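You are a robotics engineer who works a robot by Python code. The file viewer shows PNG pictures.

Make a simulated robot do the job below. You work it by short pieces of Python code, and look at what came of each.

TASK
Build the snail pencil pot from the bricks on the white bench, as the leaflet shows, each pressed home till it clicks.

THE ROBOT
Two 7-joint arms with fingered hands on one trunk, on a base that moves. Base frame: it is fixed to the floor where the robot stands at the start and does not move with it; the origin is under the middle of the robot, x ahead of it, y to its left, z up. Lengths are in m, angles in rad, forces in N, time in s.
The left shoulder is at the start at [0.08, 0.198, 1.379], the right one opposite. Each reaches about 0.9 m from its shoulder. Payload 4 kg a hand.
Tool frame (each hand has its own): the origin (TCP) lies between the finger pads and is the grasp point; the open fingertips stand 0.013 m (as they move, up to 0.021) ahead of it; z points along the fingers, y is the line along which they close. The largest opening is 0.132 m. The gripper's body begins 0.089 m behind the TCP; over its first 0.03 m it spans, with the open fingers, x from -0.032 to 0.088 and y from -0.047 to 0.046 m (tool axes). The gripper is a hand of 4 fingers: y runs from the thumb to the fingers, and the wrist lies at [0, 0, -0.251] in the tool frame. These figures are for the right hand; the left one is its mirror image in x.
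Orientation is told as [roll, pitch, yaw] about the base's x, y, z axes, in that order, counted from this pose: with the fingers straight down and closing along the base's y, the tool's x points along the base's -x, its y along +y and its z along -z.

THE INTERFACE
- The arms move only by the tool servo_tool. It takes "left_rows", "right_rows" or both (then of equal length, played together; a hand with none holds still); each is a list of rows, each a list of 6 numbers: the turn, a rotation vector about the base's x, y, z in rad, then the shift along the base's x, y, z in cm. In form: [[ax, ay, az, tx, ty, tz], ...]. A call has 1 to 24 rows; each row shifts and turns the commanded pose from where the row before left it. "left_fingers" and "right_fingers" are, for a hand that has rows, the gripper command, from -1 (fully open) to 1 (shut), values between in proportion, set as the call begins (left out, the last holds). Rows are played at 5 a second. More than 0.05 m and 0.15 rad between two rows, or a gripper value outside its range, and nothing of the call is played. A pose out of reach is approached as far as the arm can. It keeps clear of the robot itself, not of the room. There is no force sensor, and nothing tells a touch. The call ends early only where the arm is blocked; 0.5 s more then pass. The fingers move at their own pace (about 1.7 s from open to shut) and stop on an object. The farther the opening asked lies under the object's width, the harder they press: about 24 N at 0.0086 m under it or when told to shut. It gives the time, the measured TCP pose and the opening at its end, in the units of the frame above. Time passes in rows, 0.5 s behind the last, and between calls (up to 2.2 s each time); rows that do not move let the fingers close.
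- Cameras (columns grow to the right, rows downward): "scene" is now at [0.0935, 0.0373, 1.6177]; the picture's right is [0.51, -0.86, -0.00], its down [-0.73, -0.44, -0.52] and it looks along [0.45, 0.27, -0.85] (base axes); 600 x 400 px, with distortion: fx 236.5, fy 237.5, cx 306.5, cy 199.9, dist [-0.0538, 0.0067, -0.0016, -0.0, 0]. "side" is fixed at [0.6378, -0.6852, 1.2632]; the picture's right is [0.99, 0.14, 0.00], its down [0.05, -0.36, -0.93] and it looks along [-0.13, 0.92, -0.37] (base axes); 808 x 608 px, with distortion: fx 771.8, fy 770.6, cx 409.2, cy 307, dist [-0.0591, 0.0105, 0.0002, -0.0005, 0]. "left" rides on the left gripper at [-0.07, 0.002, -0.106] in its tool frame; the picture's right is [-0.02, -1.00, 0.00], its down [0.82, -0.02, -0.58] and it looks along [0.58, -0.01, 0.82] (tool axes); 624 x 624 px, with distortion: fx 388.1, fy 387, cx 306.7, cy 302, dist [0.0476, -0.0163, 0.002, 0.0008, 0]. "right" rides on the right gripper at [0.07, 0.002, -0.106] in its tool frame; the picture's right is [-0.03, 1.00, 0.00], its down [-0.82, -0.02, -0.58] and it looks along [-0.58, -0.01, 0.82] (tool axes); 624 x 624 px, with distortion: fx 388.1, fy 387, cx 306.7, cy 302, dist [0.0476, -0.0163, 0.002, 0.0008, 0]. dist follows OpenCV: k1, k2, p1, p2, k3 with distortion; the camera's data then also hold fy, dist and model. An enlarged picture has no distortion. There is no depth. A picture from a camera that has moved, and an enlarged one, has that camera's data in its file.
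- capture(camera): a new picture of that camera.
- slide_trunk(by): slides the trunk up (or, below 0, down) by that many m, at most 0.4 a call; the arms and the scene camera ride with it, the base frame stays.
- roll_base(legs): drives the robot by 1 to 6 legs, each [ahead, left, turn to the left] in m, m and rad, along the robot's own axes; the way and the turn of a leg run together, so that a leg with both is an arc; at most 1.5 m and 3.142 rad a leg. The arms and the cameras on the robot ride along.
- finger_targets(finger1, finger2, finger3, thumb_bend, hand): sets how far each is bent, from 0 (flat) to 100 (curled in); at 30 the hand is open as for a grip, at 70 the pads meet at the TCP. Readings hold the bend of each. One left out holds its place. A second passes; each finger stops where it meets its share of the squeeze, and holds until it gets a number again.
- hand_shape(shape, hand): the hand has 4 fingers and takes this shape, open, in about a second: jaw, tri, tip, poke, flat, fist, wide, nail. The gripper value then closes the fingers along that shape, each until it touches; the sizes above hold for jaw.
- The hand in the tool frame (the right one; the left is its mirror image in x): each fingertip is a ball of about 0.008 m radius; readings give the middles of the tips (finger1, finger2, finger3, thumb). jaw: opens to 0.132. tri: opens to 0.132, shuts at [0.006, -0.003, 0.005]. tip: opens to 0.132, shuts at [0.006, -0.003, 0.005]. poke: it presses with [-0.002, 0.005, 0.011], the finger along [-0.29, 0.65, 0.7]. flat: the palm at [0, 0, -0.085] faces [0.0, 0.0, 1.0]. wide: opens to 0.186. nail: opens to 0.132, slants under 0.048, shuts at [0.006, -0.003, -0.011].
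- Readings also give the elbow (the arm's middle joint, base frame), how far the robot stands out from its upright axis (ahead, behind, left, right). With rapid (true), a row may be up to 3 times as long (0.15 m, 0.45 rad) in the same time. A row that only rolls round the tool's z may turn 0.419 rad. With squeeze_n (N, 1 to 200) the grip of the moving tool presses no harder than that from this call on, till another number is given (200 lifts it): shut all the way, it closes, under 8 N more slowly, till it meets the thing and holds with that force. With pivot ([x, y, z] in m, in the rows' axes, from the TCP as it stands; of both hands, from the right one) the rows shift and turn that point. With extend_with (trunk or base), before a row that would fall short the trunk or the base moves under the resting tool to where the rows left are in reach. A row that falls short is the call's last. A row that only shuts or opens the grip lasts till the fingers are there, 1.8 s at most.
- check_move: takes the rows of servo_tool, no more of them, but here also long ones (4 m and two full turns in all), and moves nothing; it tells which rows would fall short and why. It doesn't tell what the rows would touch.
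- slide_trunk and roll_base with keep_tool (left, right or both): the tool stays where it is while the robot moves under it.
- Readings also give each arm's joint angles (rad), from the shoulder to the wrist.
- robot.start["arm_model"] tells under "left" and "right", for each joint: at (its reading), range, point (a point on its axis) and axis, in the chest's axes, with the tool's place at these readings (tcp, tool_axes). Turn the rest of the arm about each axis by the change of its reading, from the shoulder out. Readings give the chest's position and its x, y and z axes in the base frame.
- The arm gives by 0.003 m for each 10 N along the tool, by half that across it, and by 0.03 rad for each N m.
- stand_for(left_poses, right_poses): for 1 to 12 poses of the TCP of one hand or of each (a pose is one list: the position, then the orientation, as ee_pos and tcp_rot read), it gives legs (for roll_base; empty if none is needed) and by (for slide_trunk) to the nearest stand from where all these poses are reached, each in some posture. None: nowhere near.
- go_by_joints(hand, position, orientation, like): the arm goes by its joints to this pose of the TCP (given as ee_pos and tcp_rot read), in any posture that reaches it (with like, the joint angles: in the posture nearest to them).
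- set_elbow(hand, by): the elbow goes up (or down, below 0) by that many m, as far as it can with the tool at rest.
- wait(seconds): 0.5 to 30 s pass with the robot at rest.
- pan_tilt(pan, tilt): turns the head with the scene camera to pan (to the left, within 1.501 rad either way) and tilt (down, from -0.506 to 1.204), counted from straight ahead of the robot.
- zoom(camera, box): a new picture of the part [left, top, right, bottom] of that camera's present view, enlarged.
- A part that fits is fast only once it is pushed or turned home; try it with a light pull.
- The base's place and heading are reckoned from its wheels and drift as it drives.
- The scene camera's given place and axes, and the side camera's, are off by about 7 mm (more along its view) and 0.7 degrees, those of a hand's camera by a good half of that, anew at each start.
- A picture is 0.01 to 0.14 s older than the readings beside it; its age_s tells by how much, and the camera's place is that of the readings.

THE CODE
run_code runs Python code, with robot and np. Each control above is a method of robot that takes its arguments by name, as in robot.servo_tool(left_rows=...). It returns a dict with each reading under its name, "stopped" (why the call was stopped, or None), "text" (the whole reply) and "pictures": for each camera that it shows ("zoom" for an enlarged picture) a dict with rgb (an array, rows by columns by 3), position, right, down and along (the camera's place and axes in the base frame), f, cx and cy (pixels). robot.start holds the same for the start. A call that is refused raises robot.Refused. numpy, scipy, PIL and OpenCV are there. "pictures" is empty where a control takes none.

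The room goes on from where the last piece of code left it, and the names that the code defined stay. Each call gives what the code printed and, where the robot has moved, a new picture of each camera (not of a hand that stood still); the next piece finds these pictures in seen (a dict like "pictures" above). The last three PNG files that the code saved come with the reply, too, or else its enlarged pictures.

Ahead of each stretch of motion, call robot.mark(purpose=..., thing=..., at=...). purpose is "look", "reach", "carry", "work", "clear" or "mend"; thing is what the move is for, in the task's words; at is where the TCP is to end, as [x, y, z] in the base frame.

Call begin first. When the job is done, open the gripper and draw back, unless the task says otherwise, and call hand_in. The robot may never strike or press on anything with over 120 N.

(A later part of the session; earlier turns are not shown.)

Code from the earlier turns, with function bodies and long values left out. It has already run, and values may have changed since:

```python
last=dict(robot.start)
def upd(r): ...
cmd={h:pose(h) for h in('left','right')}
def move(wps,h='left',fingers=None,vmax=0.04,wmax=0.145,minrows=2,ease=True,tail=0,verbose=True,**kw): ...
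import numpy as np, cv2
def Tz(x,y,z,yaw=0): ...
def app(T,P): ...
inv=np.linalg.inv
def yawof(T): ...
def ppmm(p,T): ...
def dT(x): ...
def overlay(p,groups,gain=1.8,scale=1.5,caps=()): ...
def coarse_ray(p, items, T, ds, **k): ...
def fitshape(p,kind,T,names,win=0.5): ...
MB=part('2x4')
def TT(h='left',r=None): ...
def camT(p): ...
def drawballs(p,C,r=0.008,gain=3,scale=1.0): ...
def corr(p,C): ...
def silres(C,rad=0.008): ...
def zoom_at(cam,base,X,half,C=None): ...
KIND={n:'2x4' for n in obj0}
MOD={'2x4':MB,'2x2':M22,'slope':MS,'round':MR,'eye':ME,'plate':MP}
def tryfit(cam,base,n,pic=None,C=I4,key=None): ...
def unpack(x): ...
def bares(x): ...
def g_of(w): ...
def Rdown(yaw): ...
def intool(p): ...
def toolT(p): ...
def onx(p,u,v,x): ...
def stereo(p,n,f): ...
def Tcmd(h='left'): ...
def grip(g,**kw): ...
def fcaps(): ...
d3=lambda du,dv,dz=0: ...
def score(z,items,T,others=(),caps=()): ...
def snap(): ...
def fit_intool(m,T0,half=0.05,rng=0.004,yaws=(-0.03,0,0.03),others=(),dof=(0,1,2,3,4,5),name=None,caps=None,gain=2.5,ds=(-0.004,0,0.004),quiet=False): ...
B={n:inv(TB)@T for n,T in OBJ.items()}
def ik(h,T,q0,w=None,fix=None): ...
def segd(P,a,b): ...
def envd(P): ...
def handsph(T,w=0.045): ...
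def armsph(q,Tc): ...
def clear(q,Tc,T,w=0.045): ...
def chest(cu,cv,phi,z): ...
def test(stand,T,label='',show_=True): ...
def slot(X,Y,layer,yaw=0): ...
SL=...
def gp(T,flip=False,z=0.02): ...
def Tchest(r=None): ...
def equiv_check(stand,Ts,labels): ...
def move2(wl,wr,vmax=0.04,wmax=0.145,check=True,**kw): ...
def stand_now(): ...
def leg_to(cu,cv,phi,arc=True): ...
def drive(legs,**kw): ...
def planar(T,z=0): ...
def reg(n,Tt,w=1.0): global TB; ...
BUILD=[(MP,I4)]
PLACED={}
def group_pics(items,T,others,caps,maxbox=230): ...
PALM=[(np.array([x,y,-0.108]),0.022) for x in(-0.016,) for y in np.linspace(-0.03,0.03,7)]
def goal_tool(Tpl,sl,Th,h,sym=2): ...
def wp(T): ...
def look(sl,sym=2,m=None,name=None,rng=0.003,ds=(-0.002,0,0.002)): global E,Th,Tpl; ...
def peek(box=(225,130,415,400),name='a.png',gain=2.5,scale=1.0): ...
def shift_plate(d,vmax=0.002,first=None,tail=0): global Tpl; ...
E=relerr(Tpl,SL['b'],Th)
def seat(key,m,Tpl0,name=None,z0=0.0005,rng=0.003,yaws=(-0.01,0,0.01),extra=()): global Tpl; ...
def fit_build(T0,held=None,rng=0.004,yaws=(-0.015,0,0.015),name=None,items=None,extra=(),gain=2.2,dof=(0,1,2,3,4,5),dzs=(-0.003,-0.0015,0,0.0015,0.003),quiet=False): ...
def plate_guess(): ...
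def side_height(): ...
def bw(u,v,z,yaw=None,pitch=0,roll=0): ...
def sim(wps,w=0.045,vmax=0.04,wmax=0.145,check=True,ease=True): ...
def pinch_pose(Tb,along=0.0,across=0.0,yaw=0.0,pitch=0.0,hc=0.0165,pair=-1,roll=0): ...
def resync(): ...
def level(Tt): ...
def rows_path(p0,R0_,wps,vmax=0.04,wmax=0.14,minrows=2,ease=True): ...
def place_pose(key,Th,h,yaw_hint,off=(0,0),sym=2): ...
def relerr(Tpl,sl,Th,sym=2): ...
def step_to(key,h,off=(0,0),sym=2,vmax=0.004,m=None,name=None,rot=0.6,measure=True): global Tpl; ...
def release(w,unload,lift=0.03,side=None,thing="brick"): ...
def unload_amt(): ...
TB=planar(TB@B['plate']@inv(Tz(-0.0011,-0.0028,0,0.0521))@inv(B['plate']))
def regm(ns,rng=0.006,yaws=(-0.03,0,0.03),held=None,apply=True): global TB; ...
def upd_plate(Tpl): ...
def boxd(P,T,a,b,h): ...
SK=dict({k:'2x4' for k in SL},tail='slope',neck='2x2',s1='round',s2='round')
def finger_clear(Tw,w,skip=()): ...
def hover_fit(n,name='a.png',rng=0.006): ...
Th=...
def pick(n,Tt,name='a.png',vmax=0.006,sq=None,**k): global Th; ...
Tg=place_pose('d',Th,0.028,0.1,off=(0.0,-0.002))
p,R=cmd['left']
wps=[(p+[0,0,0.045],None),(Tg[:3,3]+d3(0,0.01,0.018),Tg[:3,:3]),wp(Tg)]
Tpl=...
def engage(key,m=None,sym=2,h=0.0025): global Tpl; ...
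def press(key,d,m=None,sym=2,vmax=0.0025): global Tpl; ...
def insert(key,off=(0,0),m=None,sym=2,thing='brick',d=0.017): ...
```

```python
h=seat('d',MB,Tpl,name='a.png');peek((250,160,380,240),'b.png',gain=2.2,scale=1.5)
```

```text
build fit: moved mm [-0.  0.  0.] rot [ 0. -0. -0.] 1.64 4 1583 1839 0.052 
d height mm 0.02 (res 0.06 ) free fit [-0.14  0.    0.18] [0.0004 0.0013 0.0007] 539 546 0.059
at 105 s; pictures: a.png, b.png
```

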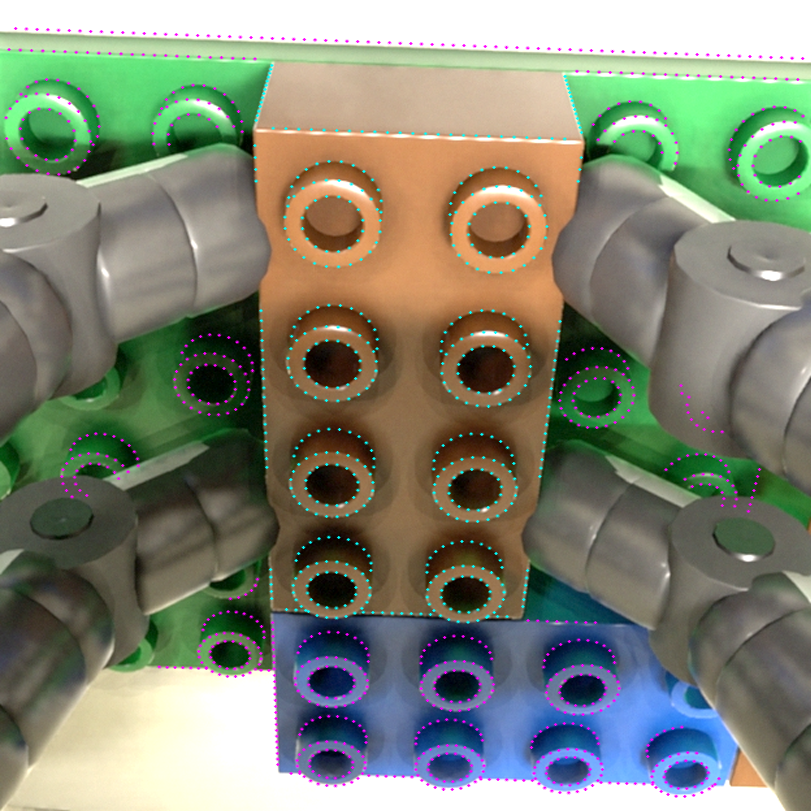

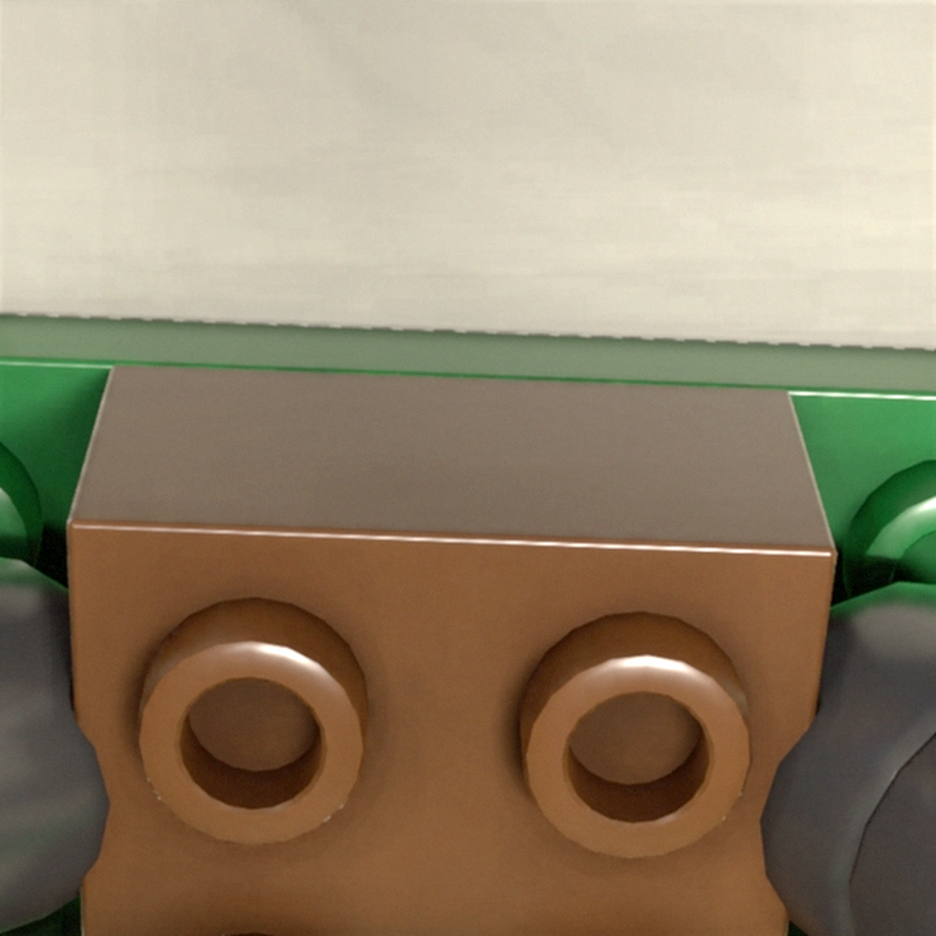

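```python
def done(key,name):
    BUILD.append((MOD[SK[key]],SL[key]));PLACED[key]=name
release(0.042,unload_amt(),lift=0.032,thing="brown brick");done('d','brownMid')
snap();Tpl=fit_build(plate_guess(),rng=0.005,yaws=np.arange(-0.04,0.041,0.01),dzs=(-0.0015,0,0.0015));upd_plate(Tpl);seat('d',MB,Tpl,name='a.png')
PIT=0.52
Tg=TB@pinch_pose(B['blueNear'],along=0.0128,yaw=np.pi,pitch=PIT,hc=0.017);finger_clear(Tg,0.048,['blueNear'])
Tg3=TB@pinch_pose(B['plate']@SL['c'],along=0.0128,yaw=np.pi,pitch=PIT,hc=0.015);finger_clear(Tg3,0.03);finger_clear(Tg3,0.042)
wps=[bw(0.36,0.10,0.872,1.3,0.15),(Tg[:3,3]+[0,0,0.034],Tg[:3,:3])]
print(sim(wps,w=0.048,vmax=0.03))
```

```text
grip 108.5 0.0431 [[-0.0185, 0.029, 0.0049], [0.018, 0.0291, 0.0055], [0.0181, -0.0292, 0.0049], [-0.0187, -0.0291, 0.0054]] [57.0, 57.0, 57.0, 57.0] None
t 110.0 rows 6 pos [0.761  0.0852 0.8547] err mm [ 0.1 -0.9 -0.1] rot err [ 0.0013 -0.0069 -0.003 ] open 0.0429 q [1.068, -0.195, 0.538, 1.515, 0.895, -2.374, -1.813]
build fit: moved mm [-0.68  0.29  1.65] rot [-0.0051 -0.0041  0.0002] 2.36 5 3501 3663 0.056 
plate at [0.3988 0.157 ] -1.4705 z 0.8
build fit: moved mm [-0.01  0.03 -0.03] rot [0.0002 0.0004 0.0002] 1.96 5 2448 2533 0.048 
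d height mm 0.05 (res 0.079 ) free fit [-0.27 -0.    0.44] [-0.001   0.0023  0.0005] 610 619 0.067
hand clearance mm {'blueMid': np.float64(15.0), 'd': np.float64(29.6), 'plate': np.float64(34.6), 'whiteNear': np.float64(46.9)}
hand clearance mm {'blueMid': np.float64(-0.5), 'a': np.float64(0.8), 'plate': np.float64(2.1), 'b': np.float64(2.5)}
hand clearance mm {'blueMid': np.float64(-4.7), 'b': np.float64(-0.9), 'a': np.float64(0.8), 'plate': np.float64(2.1)}
rows 26 min clearance mm [wall,left wall,leaflet] arm [ 32. 427.  77.] @ [22  0  4] hand [ 57. 416.  78.] @ [20  0  0] ik 0.0 q end [ 0.85 -0.63  0.97  1.35  0.58 -2.57  1.52]
True
at 110 s; pictures: scene, left, side, a.png
```

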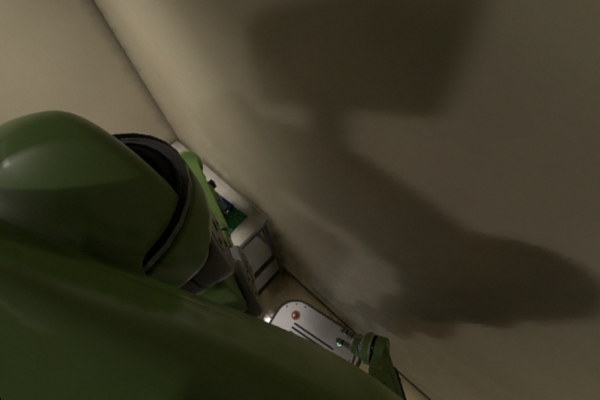

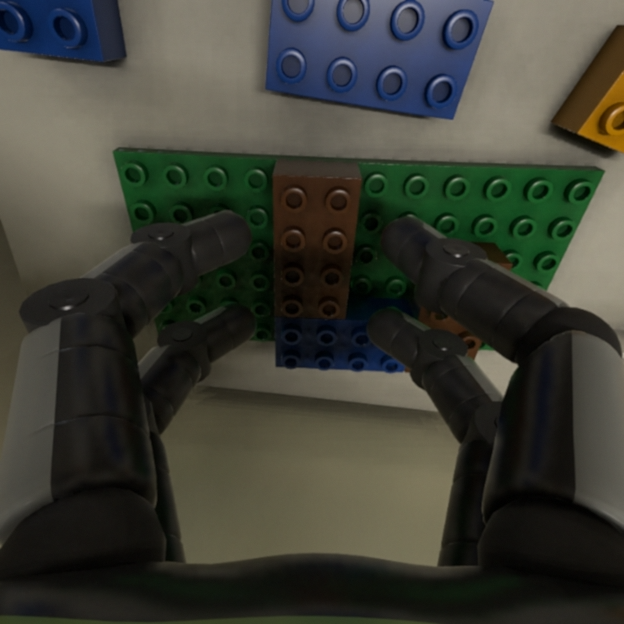

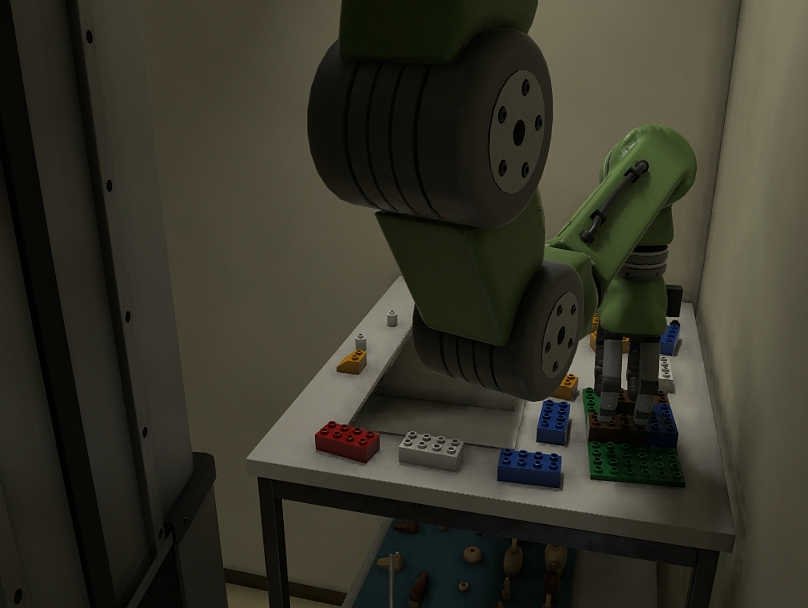

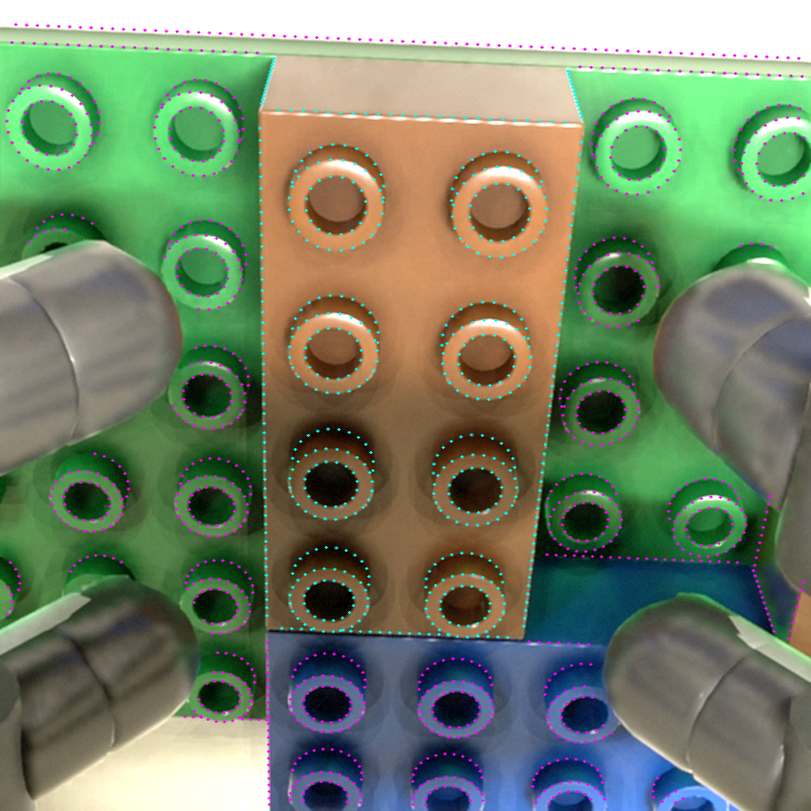

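```python
robot.mark(purpose="reach",thing="blue brick",at=[float(x) for x in Tg[:3,3]])
r=move(wps,fingers=g_of(0.048),vmax=0.03,wmax=0.185,tail=1,rapid=True)
if not r['stopped']:Th=hover_fit('blueNear')
```

```text
t 114.6 rows 22 pos [0.6637 0.0031 0.8607] err mm [ 0.1 -1.2 -1.9] rot err [-0.0017  0.0001 -0.0022] open 0.0481 q [0.846, -0.621, 0.941, 1.372, 0.588, -2.58, 1.531]
fit mm [-30.76   1.73  53.78] rot [-0.8136  0.0008  3.0336] 0.994 2.78 567 608 0.061
blueNear vs map mm [-0.2  0.4  0.4] -0.002
at 115 s; pictures: scene, left, side, a.png
```

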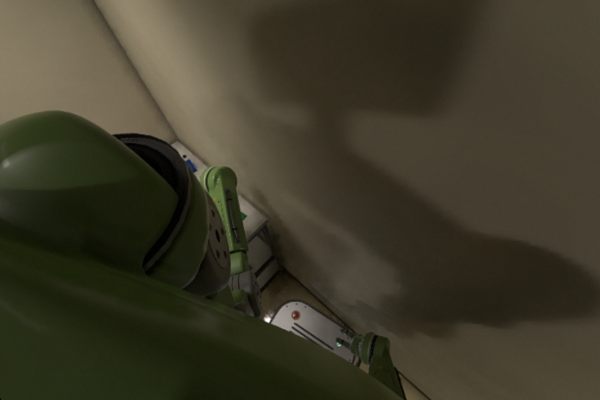

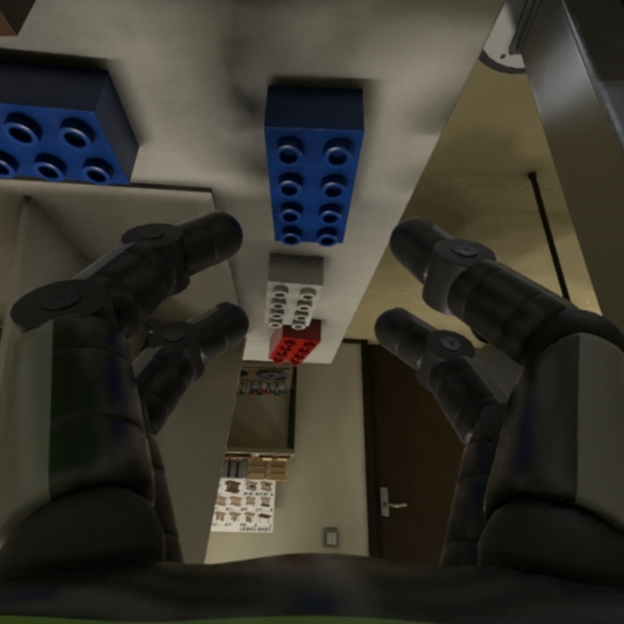

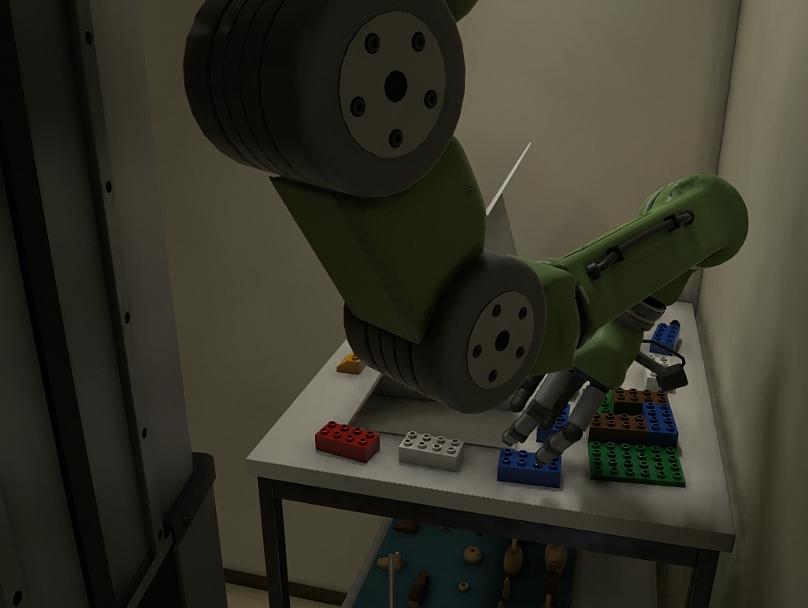

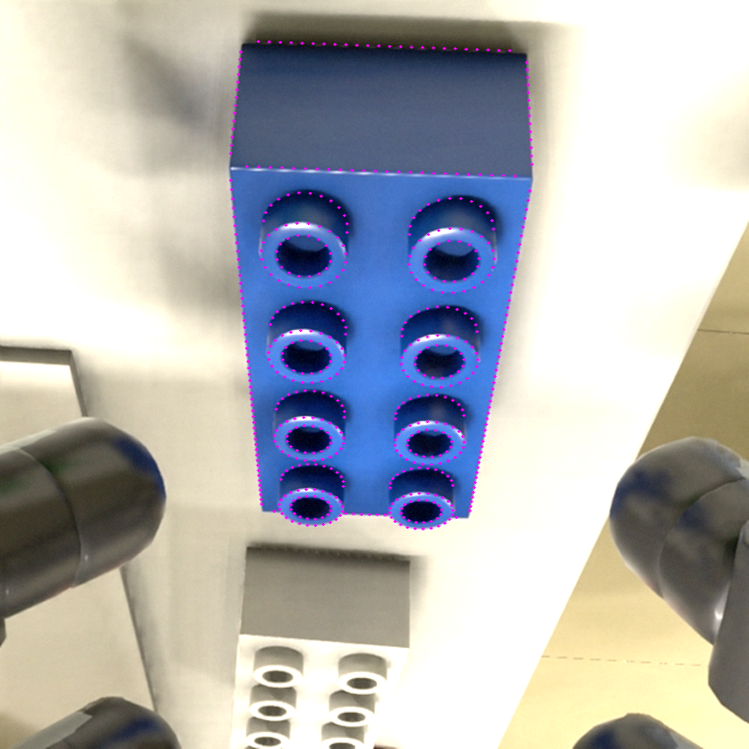

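```python
pick('blueNear',Th,along=0.0135,yaw=np.pi,pitch=PIT,hc=0.0172,name='b.png')
print('tips in brick',app(inv(Th),np.array(last['left_fingertips'])))
Tg=place_pose('c',Th,0.028,1.67,off=(-0.002,-0.002));p,R=cmd['left'];print(inv(TB)@Tg)
wps=[(p+[0,0,0.045],None),(Tg[:3,3]+d3(0,-0.012,0.015),Tg[:3,:3]),wp(Tg)]
print(sim(wps,w=0.032,vmax=0.03))
```

```text
t 116.3 rows 7 pos [0.6639 0.0046 0.8293] err mm [ 0.3 -0.6 -0. ] rot err [-0.0035  0.0003 -0.0018] open 0.0481 q [0.848, -0.56, 0.834, 1.344, 0.494, -2.442, 1.456]
grip 117.8 0.0246 [[-0.0183, 0.023, 0.0049], [0.018, 0.0145, 0.0044], [0.0177, -0.0146, 0.0055], [-0.019, -0.0241, 0.0048]] [61.0, 67.0, 66.0, 60.0] None
fit mm [-14.76  -0.44  26.93] rot [ 0.8095 -0.0117 -3.0197] 0.998 2.3 523 550 0.077
tips in brick [[ 0.0137  0.0237  0.0172]
 [-0.0173  0.0148  0.0358]
 [-0.0171 -0.0143  0.0348]
 [ 0.0151 -0.0234  0.0171]]
[[-0.0994  0.9932 -0.0612  0.3622]
 [ 0.8602  0.1167  0.4965  0.1867]
 [ 0.5002 -0.0033 -0.8659  0.8641]
 [ 0.      0.      0.      1.    ]]
rows 17 min clearance mm [wall,left wall,leaflet] arm [ 22. 507.  97.] @ [ 5 16 16] hand [ 51. 406.  69.] @ [ 5 16 16] ik 0.0 q end [ 1.   -0.47  0.59  1.67  0.21 -1.58 -0.58]
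True
at 118 s; pictures: scene, left, side, b.png
```

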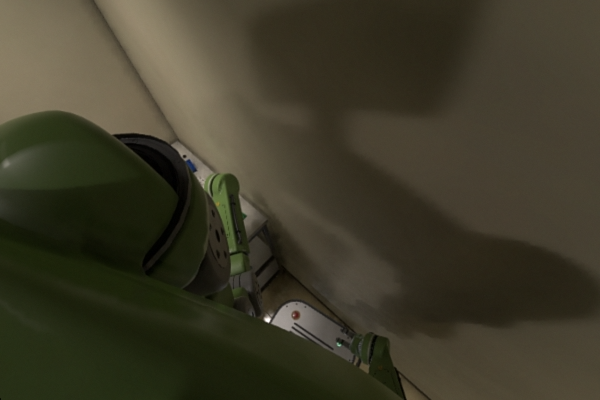

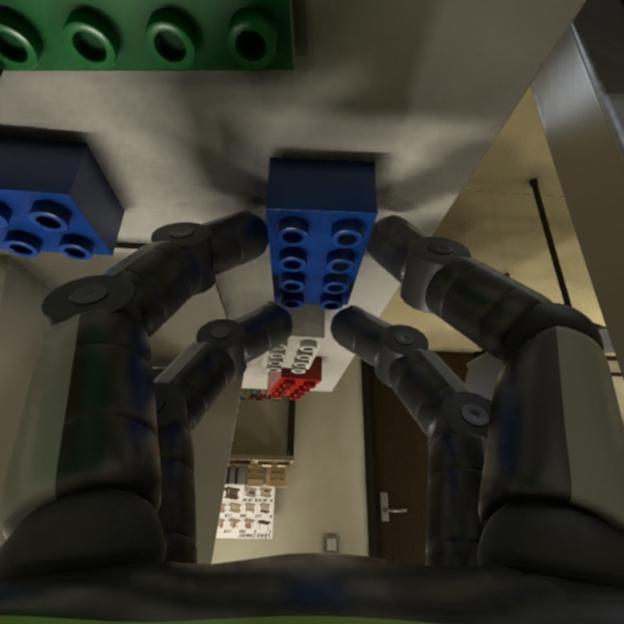

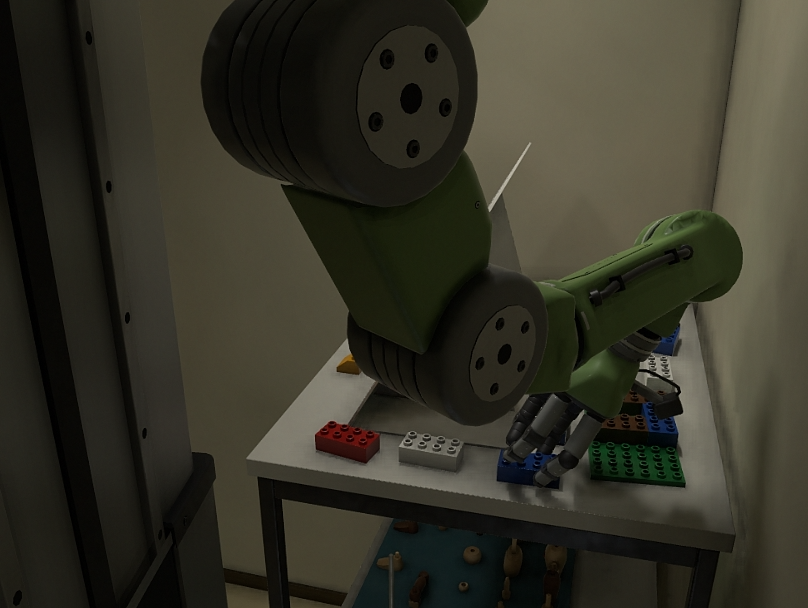

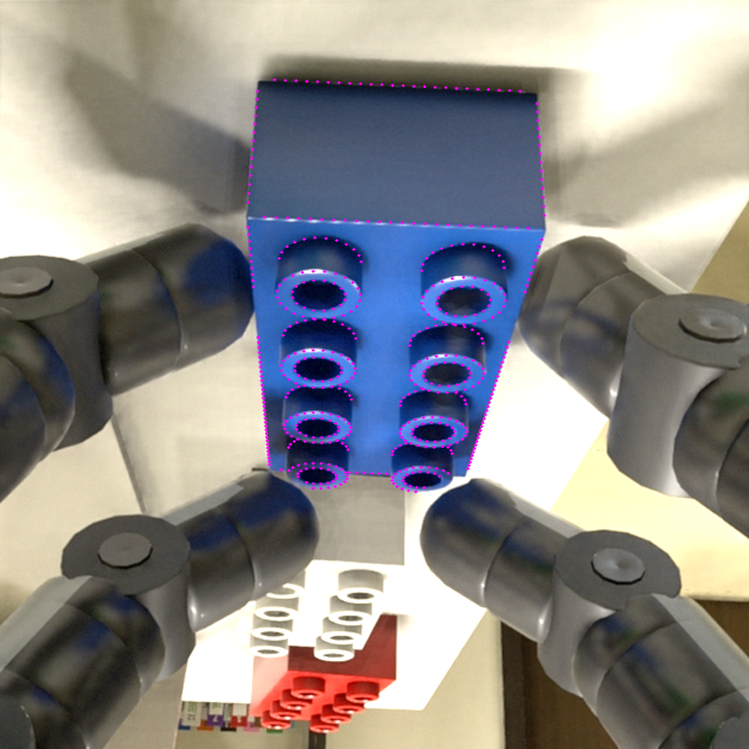

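```python
r=upd(robot.wait(seconds=0.6));print(r['time'],r['left_opening'],r['left_fingertips'],r['left_bend'])
snap();Th=fit_intool(MB,Th,name='b.png');print('tips in brick',app(inv(Th),np.array(last['left_fingertips'])))
```

```text
118.4 0.0189 [[-0.0182, 0.0216, 0.005], [0.0178, 0.006, 0.0044], [0.0181, -0.0054, 0.006], [-0.0188, -0.0232, 0.0041]] [62.0, 70.0, 71.0, 60.0]
fit mm [-14.74  -0.39  26.85] rot [ 0.8089 -0.0106 -3.0219] 0.905 2.13 474 509 0.067
tips in brick [[ 0.0136  0.0222  0.0171]
 [-0.0171  0.0063  0.0357]
 [-0.018  -0.0052  0.0345]
 [ 0.0152 -0.0225  0.0178]]
at 118 s; pictures: scene, left, side, b.png
```

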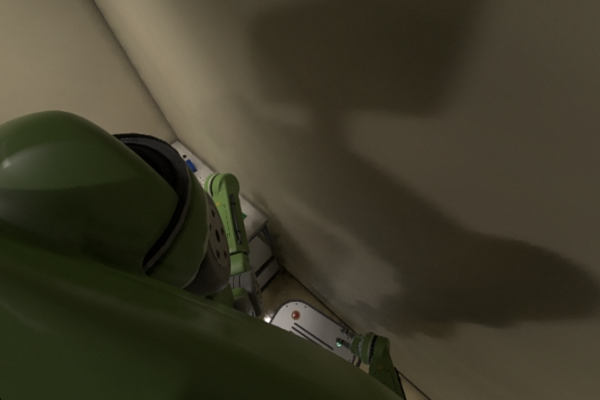

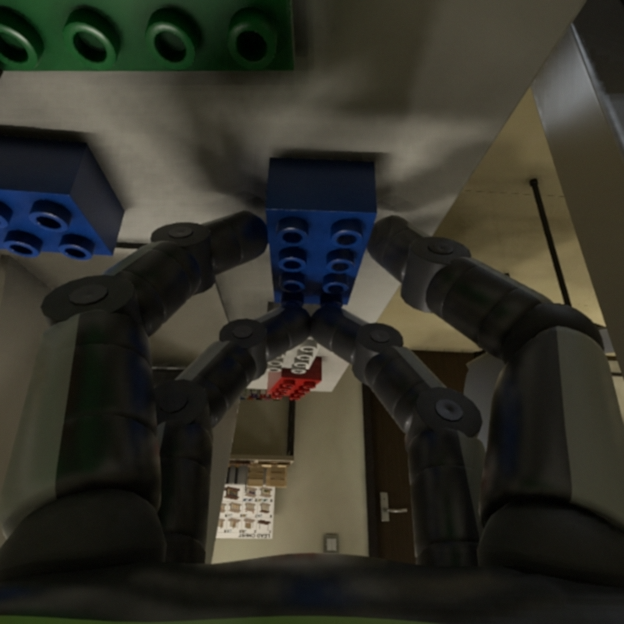

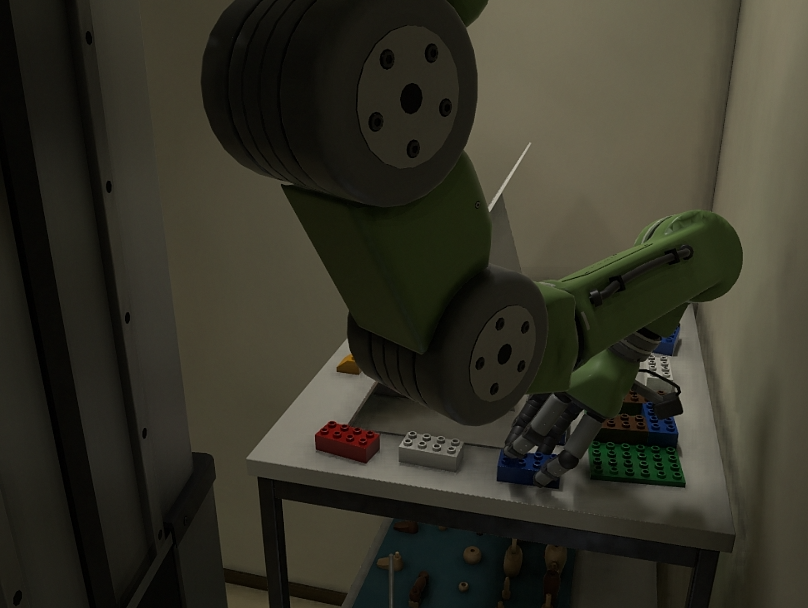

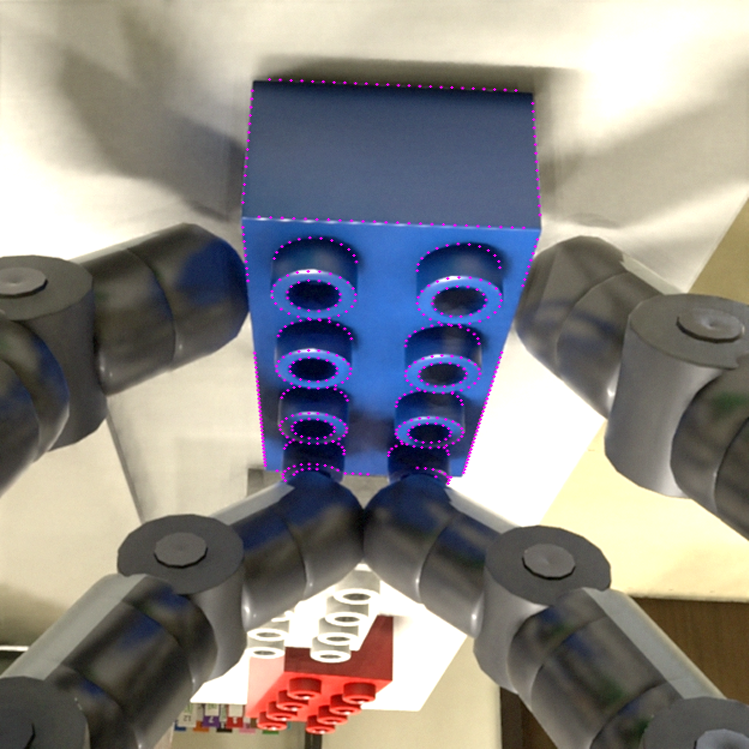

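```python
r=upd(robot.wait(seconds=0.8));print(r['time'],r['left_opening'],r['left_fingertips'],r['left_bend'])
snap();Th=fit_intool(MB,Th,name='b.png');print('tips in brick',app(inv(Th),np.array(last['left_fingertips'])))
```

```text
119.2 0.0171 [[-0.0177, 0.0198, 0.0053], [0.0178, 0.0051, 0.0048], [0.0179, -0.0035, 0.0053], [-0.0188, -0.0208, 0.0034]] [63.0, 71.0, 71.0, 61.0]
fit mm [-15.14  -0.43  25.91] rot [ 0.8276 -0.0075 -3.0297] 0.914 2.31 472 509 0.065
tips in brick [[ 0.0126  0.0203  0.0164]
 [-0.0176  0.0056  0.0349]
 [-0.018  -0.003   0.0346]
 [ 0.0146 -0.0203  0.0176]]
at 119 s; pictures: scene, side, b.png
```

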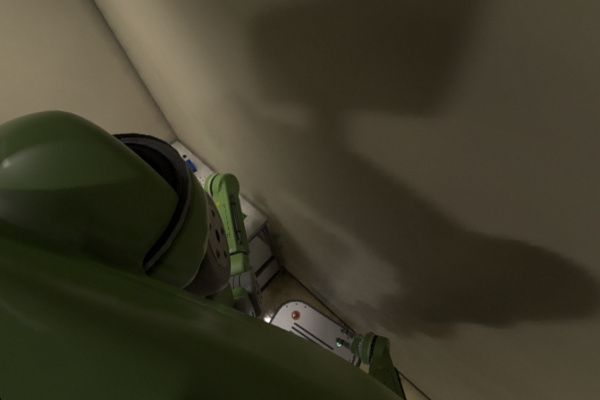

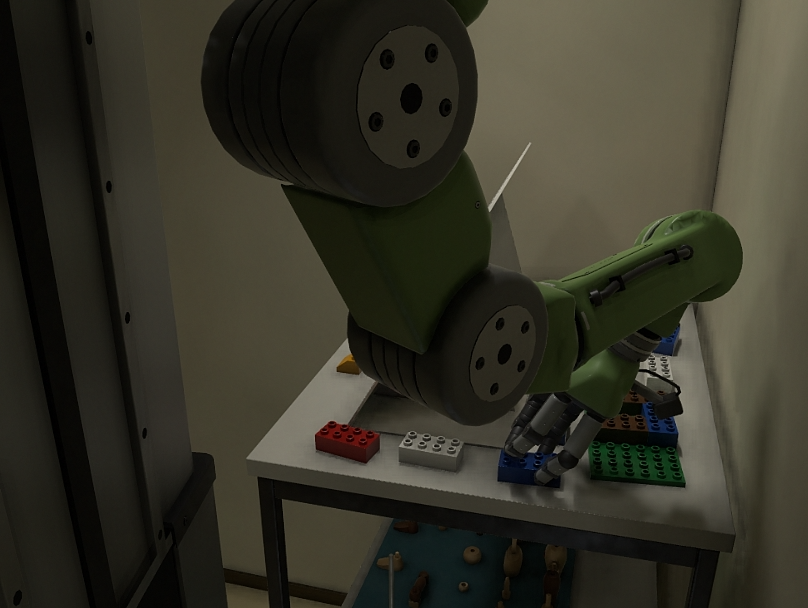

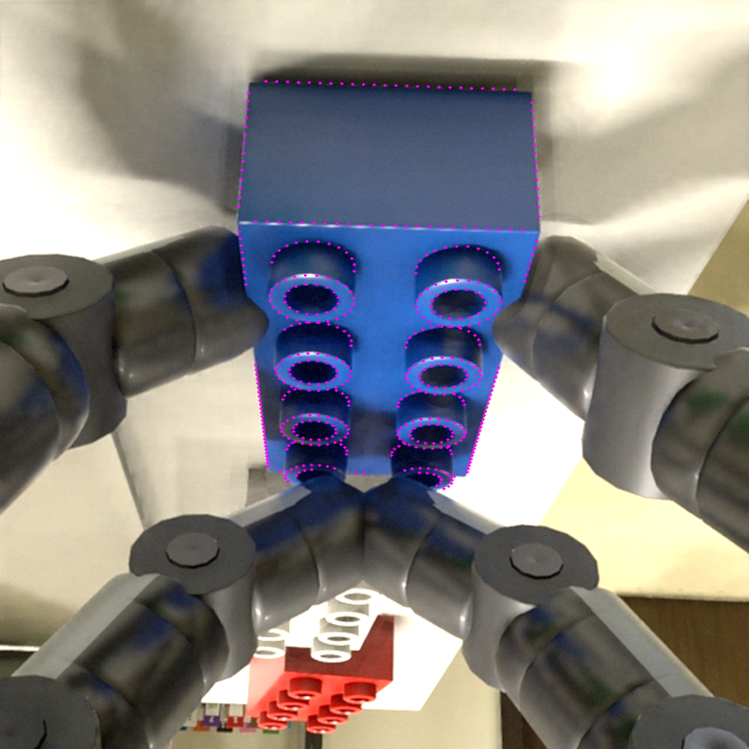

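```python
Tg=place_pose('c',Th,0.028,1.67,off=(-0.002,-0.002));p,R=cmd['left']
wps=[(p+[0,0,0.045],None),(Tg[:3,3]+d3(0,-0.012,0.015),Tg[:3,:3]),wp(Tg)]
robot.mark(purpose="carry",thing="blue brick",at=[float(x) for x in Tg[:3,3]-[0,0,0.028]])
r=move(wps,vmax=0.03,tail=1)
if not r['stopped']:
    Tpl=plate_guess();look(SL['c'],name='a.png',rng=0.005)
```

```text
t 123.2 rows 18 pos [0.7447 0.1351 0.8657] err mm [-0.2 -0.   2.3] rot err [0.0017 0.0007 0.0037] open 0.0177 q [1.0, -0.501, 0.613, 1.649, 0.188, -1.539, -0.604]
fit mm [-15.19  -0.55  26.09] rot [-0.8322 -0.0008  3.029 ] 1.018 1.68 486 509 0.071
build fit: moved mm [-2.4   0.32  0.91] rot [ 0.001  -0.0047 -0.0006] 2.5 4 2291 2348 0.047 
held vs slot (plate axes): mm [ 0.54 -2.64 29.38] rot [-0.0065  0.0035  0.0069]
plate in bench [0.3989 0.1594 0.7992] tips [[-0.0177, 0.0198, 0.0053], [0.0178, 0.0051, 0.0048], [0.0179, -0.0035, 0.0053], [-0.0188, -0.0208, 0.0034]]
at 123 s; pictures: scene, left, side, a.png
```

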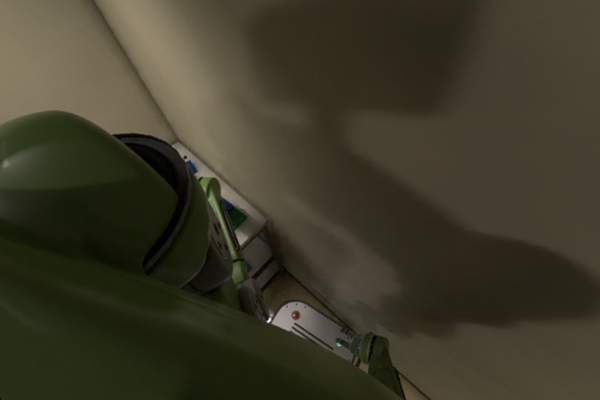

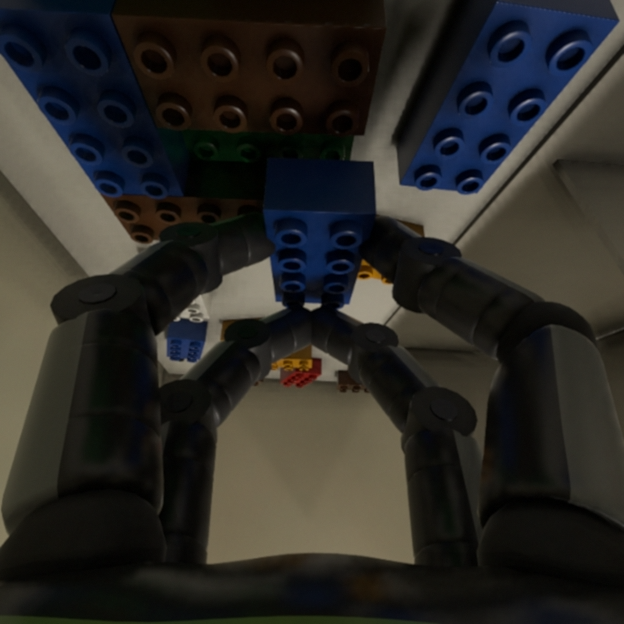

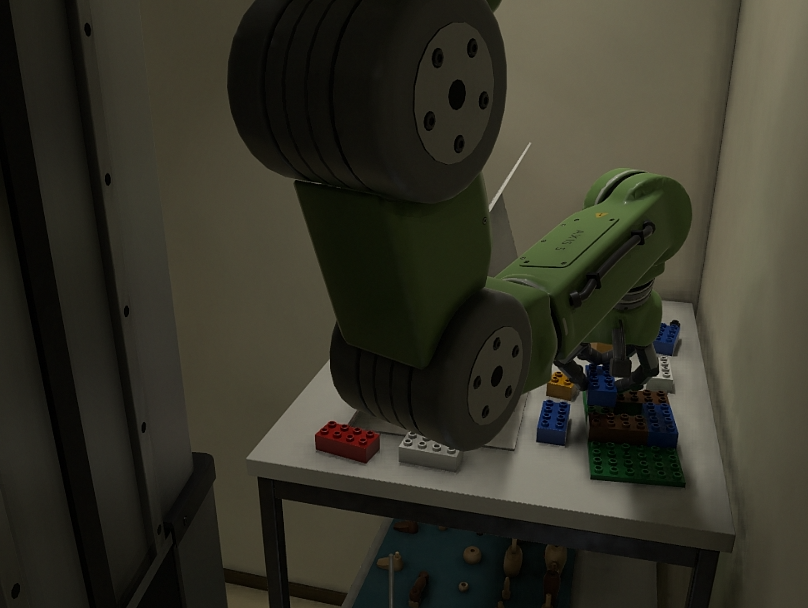

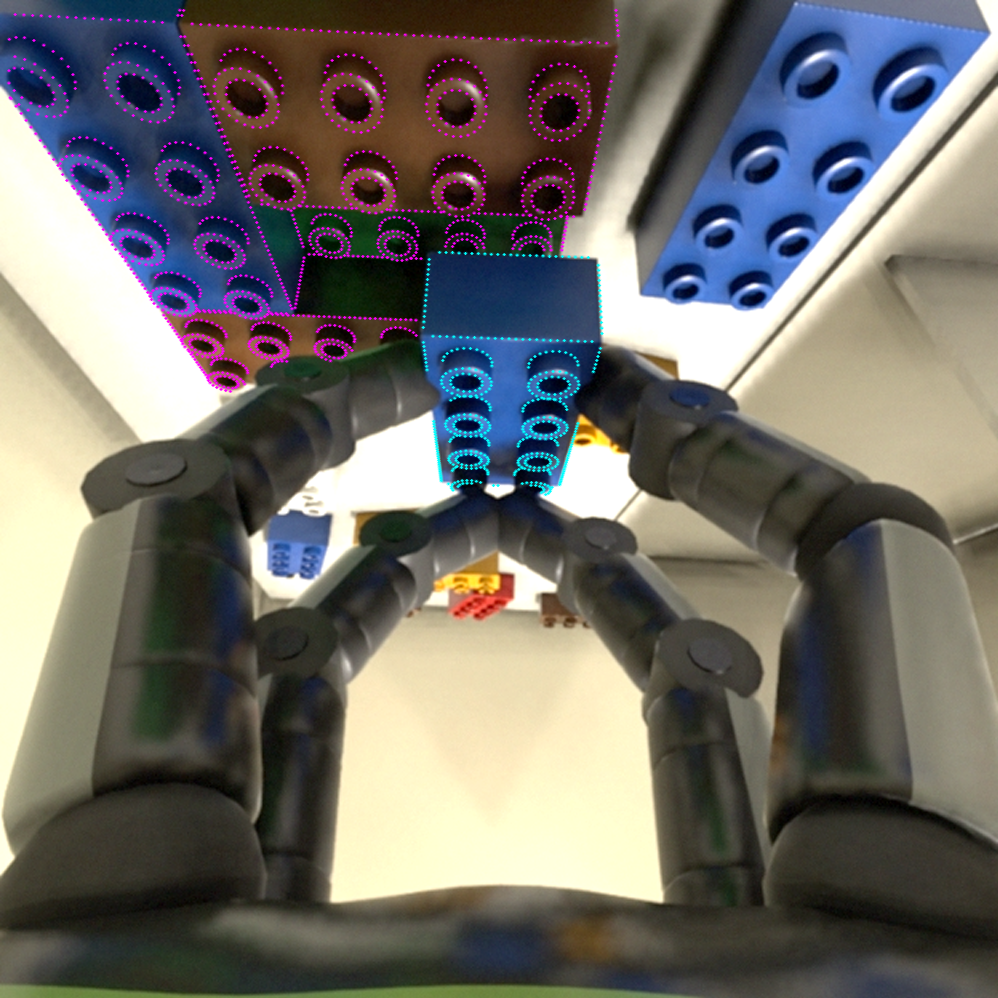

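```python
look(SL['c'])
step_to('c',0.0215,off=(-0.0013,-0.0013),vmax=0.003);peek((200,80,420,320))
```

```text
fit mm [-15.17  -0.53  26.13] rot [-0.8315  0.0005  3.029 ] 1.005 1.89 482 508 0.072
build fit: moved mm [-0.  0. -0.] rot [ 0. -0. -0.] 2.01 4 2295 2348 0.048 
held vs slot (plate axes): mm [ 0.5  -2.62 29.36] rot [-0.0057  0.004   0.0069]
plate in bench [0.3989 0.1594 0.7992] tips [[-0.0177, 0.0198, 0.0053], [0.0178, 0.0051, 0.0048], [0.0179, -0.0035, 0.0053], [-0.0188, -0.0208, 0.0034]]
t 124.5 rows 5 pos [0.7464 0.1359 0.8575] err mm [ 0.2 -1.   2. ] rot err [ 0.0042  0.0032 -0.0006] open 0.0177 q [1.002, -0.485, 0.597, 1.627, 0.18, -1.508, -0.621]
fit mm [-15.39  -0.49  25.82] rot [-0.8341  0.0012  3.0269] 0.993 1.62 481 509 0.072
build fit: moved mm [ 1.16 -0.37  0.12] rot [ 0.0032 -0.0018  0.0042] 2.05 4 2109 2168 0.049 
held vs slot (plate axes): mm [-2.2  -0.66 21.7 ] rot [-0.0047  0.0014 -0.0003]
plate in bench [0.3989 0.1572 0.7988] tips [[-0.0177, 0.0198, 0.0053], [0.0178, 0.0051, 0.0048], [0.0179, -0.0035, 0.0053], [-0.0188, -0.0208, 0.0034]]
at 125 s; pictures: scene, left, side, a.png
```

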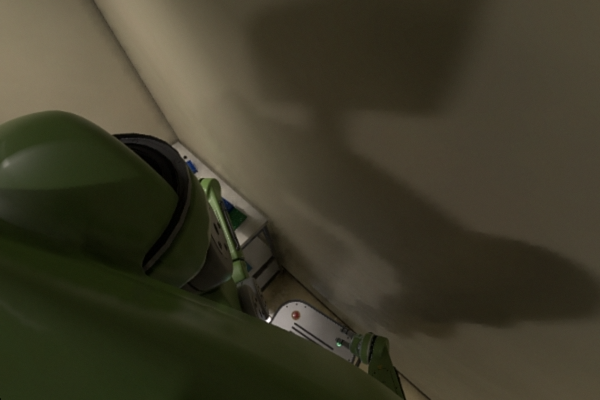

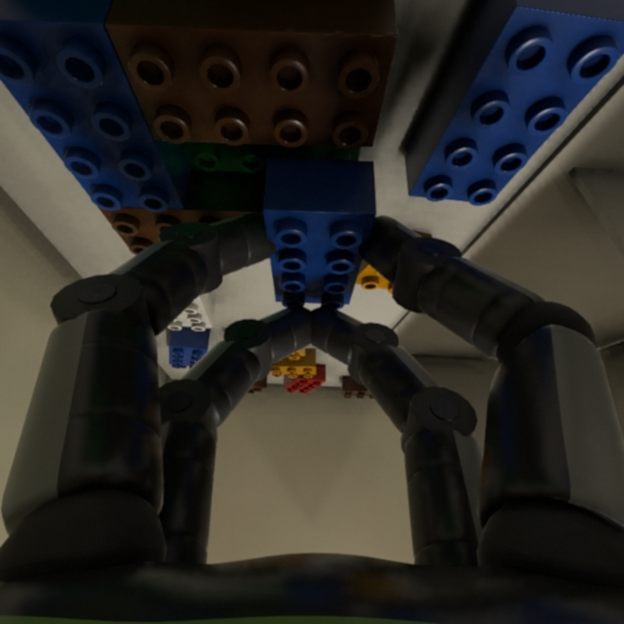

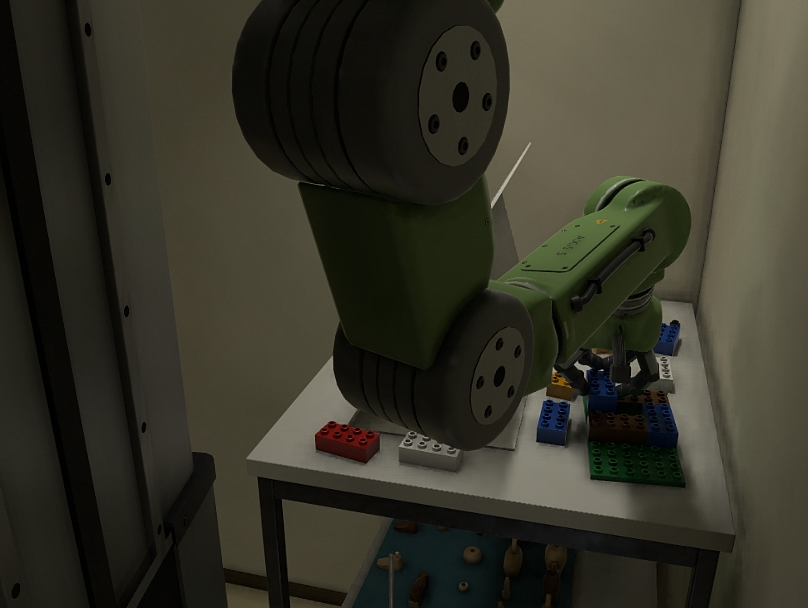

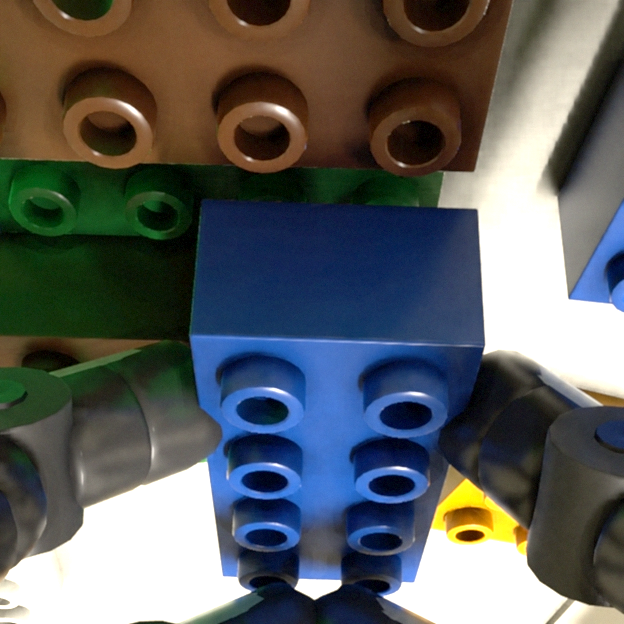

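```python
upd_plate(Tpl)
step_to('c',0.0065,off=(-0.001,-0.0009),vmax=0.003)
if np.linalg.norm(E[:2,3])<0.003 and abs(E[2,3]-0.0065)<0.002:
    robot.mark(purpose="work",thing="blue brick",at=[float(x) for x in cmd['left'][0]-[0,0,E[2,3]]])
    if engage('c'):
        upd_plate(Tpl);press('c',0.008)
peek((200,80,420,320))
```

```text
plate at [0.3989 0.1572] -1.4712 z 0.7988
t 126.0 rows 7 pos [0.7461 0.1349 0.8424] err mm [ 0.2 -0.7  2.1] rot err [ 0.0037 -0.006  -0.0009] open 0.0177 q [1.009, -0.48, 0.569, 1.604, 0.166, -1.447, -0.635]
fit mm [-15.65  -0.48  25.44] rot [-0.837   0.0008  3.0253] 1.028 1.72 465 507 0.085
build fit: moved mm [-0.66  0.24  0.29] rot [-0.0079  0.0016  0.0004] 1.78 4 2022 2074 0.053 
held vs slot (plate axes): mm [ 0.04 -1.22  6.09] rot [ 0.006  -0.0031  0.0003]
plate in bench [0.3995 0.1582 0.7995] tips [[-0.0177, 0.0198, 0.0053], [0.0178, 0.0051, 0.0048], [0.0179, -0.0035, 0.0053], [-0.0188, -0.0208, 0.0034]]
t 127.1 rows 5 pos [0.7474 0.1345 0.839 ] err mm [ 0.3 -1.1  2.2] rot err [ 0.0037 -0.006  -0.0009] open 0.0177 q [1.005, -0.475, 0.564, 1.597, 0.161, -1.438, -0.634]
fit mm [-15.48  -0.47  25.31] rot [-0.8312 -0.0005  3.0291] 1.047 1.71 452 507 0.09
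build fit: moved mm [ 0.06 -0.09  0.16] rot [-0.0007 -0.0008 -0.001 ] 2.08 4 2022 2079 0.054 
held vs slot (plate axes): mm [-0.12  0.07  3.54] rot [ 0.0053  0.0019 -0.0006]
plate in bench [0.3995 0.1577 0.7989] tips [[-0.0177, 0.0198, 0.0053], [0.0178, 0.0051, 0.0048], [0.0179, -0.0035, 0.0053], [-0.0188, -0.0208, 0.0034]]
plate at [0.3995 0.1577] -1.4721 z 0.7989
t 128.3 rows 5 pos [0.7479 0.1343 0.8366] err mm [ 0.8 -1.3  7.8] rot err [ 0.0047 -0.0086 -0.0005] open 0.0183 q [1.005, -0.468, 0.559, 1.587, 0.155, -1.424, -0.635]
fit mm [-14.76  -0.81  23.83] rot [ 0.8021  0.0069 -3.036 ] 1.021 1.4 429 490 0.093
build fit: moved mm [0.01 0.24 0.5 ] rot [ 0.0025 -0.0054 -0.0002] 1.82 4 1976 2050 0.055 
held vs slot (plate axes): mm [0.19 0.06 2.91] rot [ 0.0032  0.0238 -0.0007]
plate in bench [0.3998 0.1577 0.7988] tips [[-0.0184, 0.0205, 0.0041], [0.0178, 0.0051, 0.0048], [0.0179, -0.0035, 0.0053], [-0.0188, -0.0208, 0.0034]]
at 128 s; pictures: scene, left, side, a.png
```

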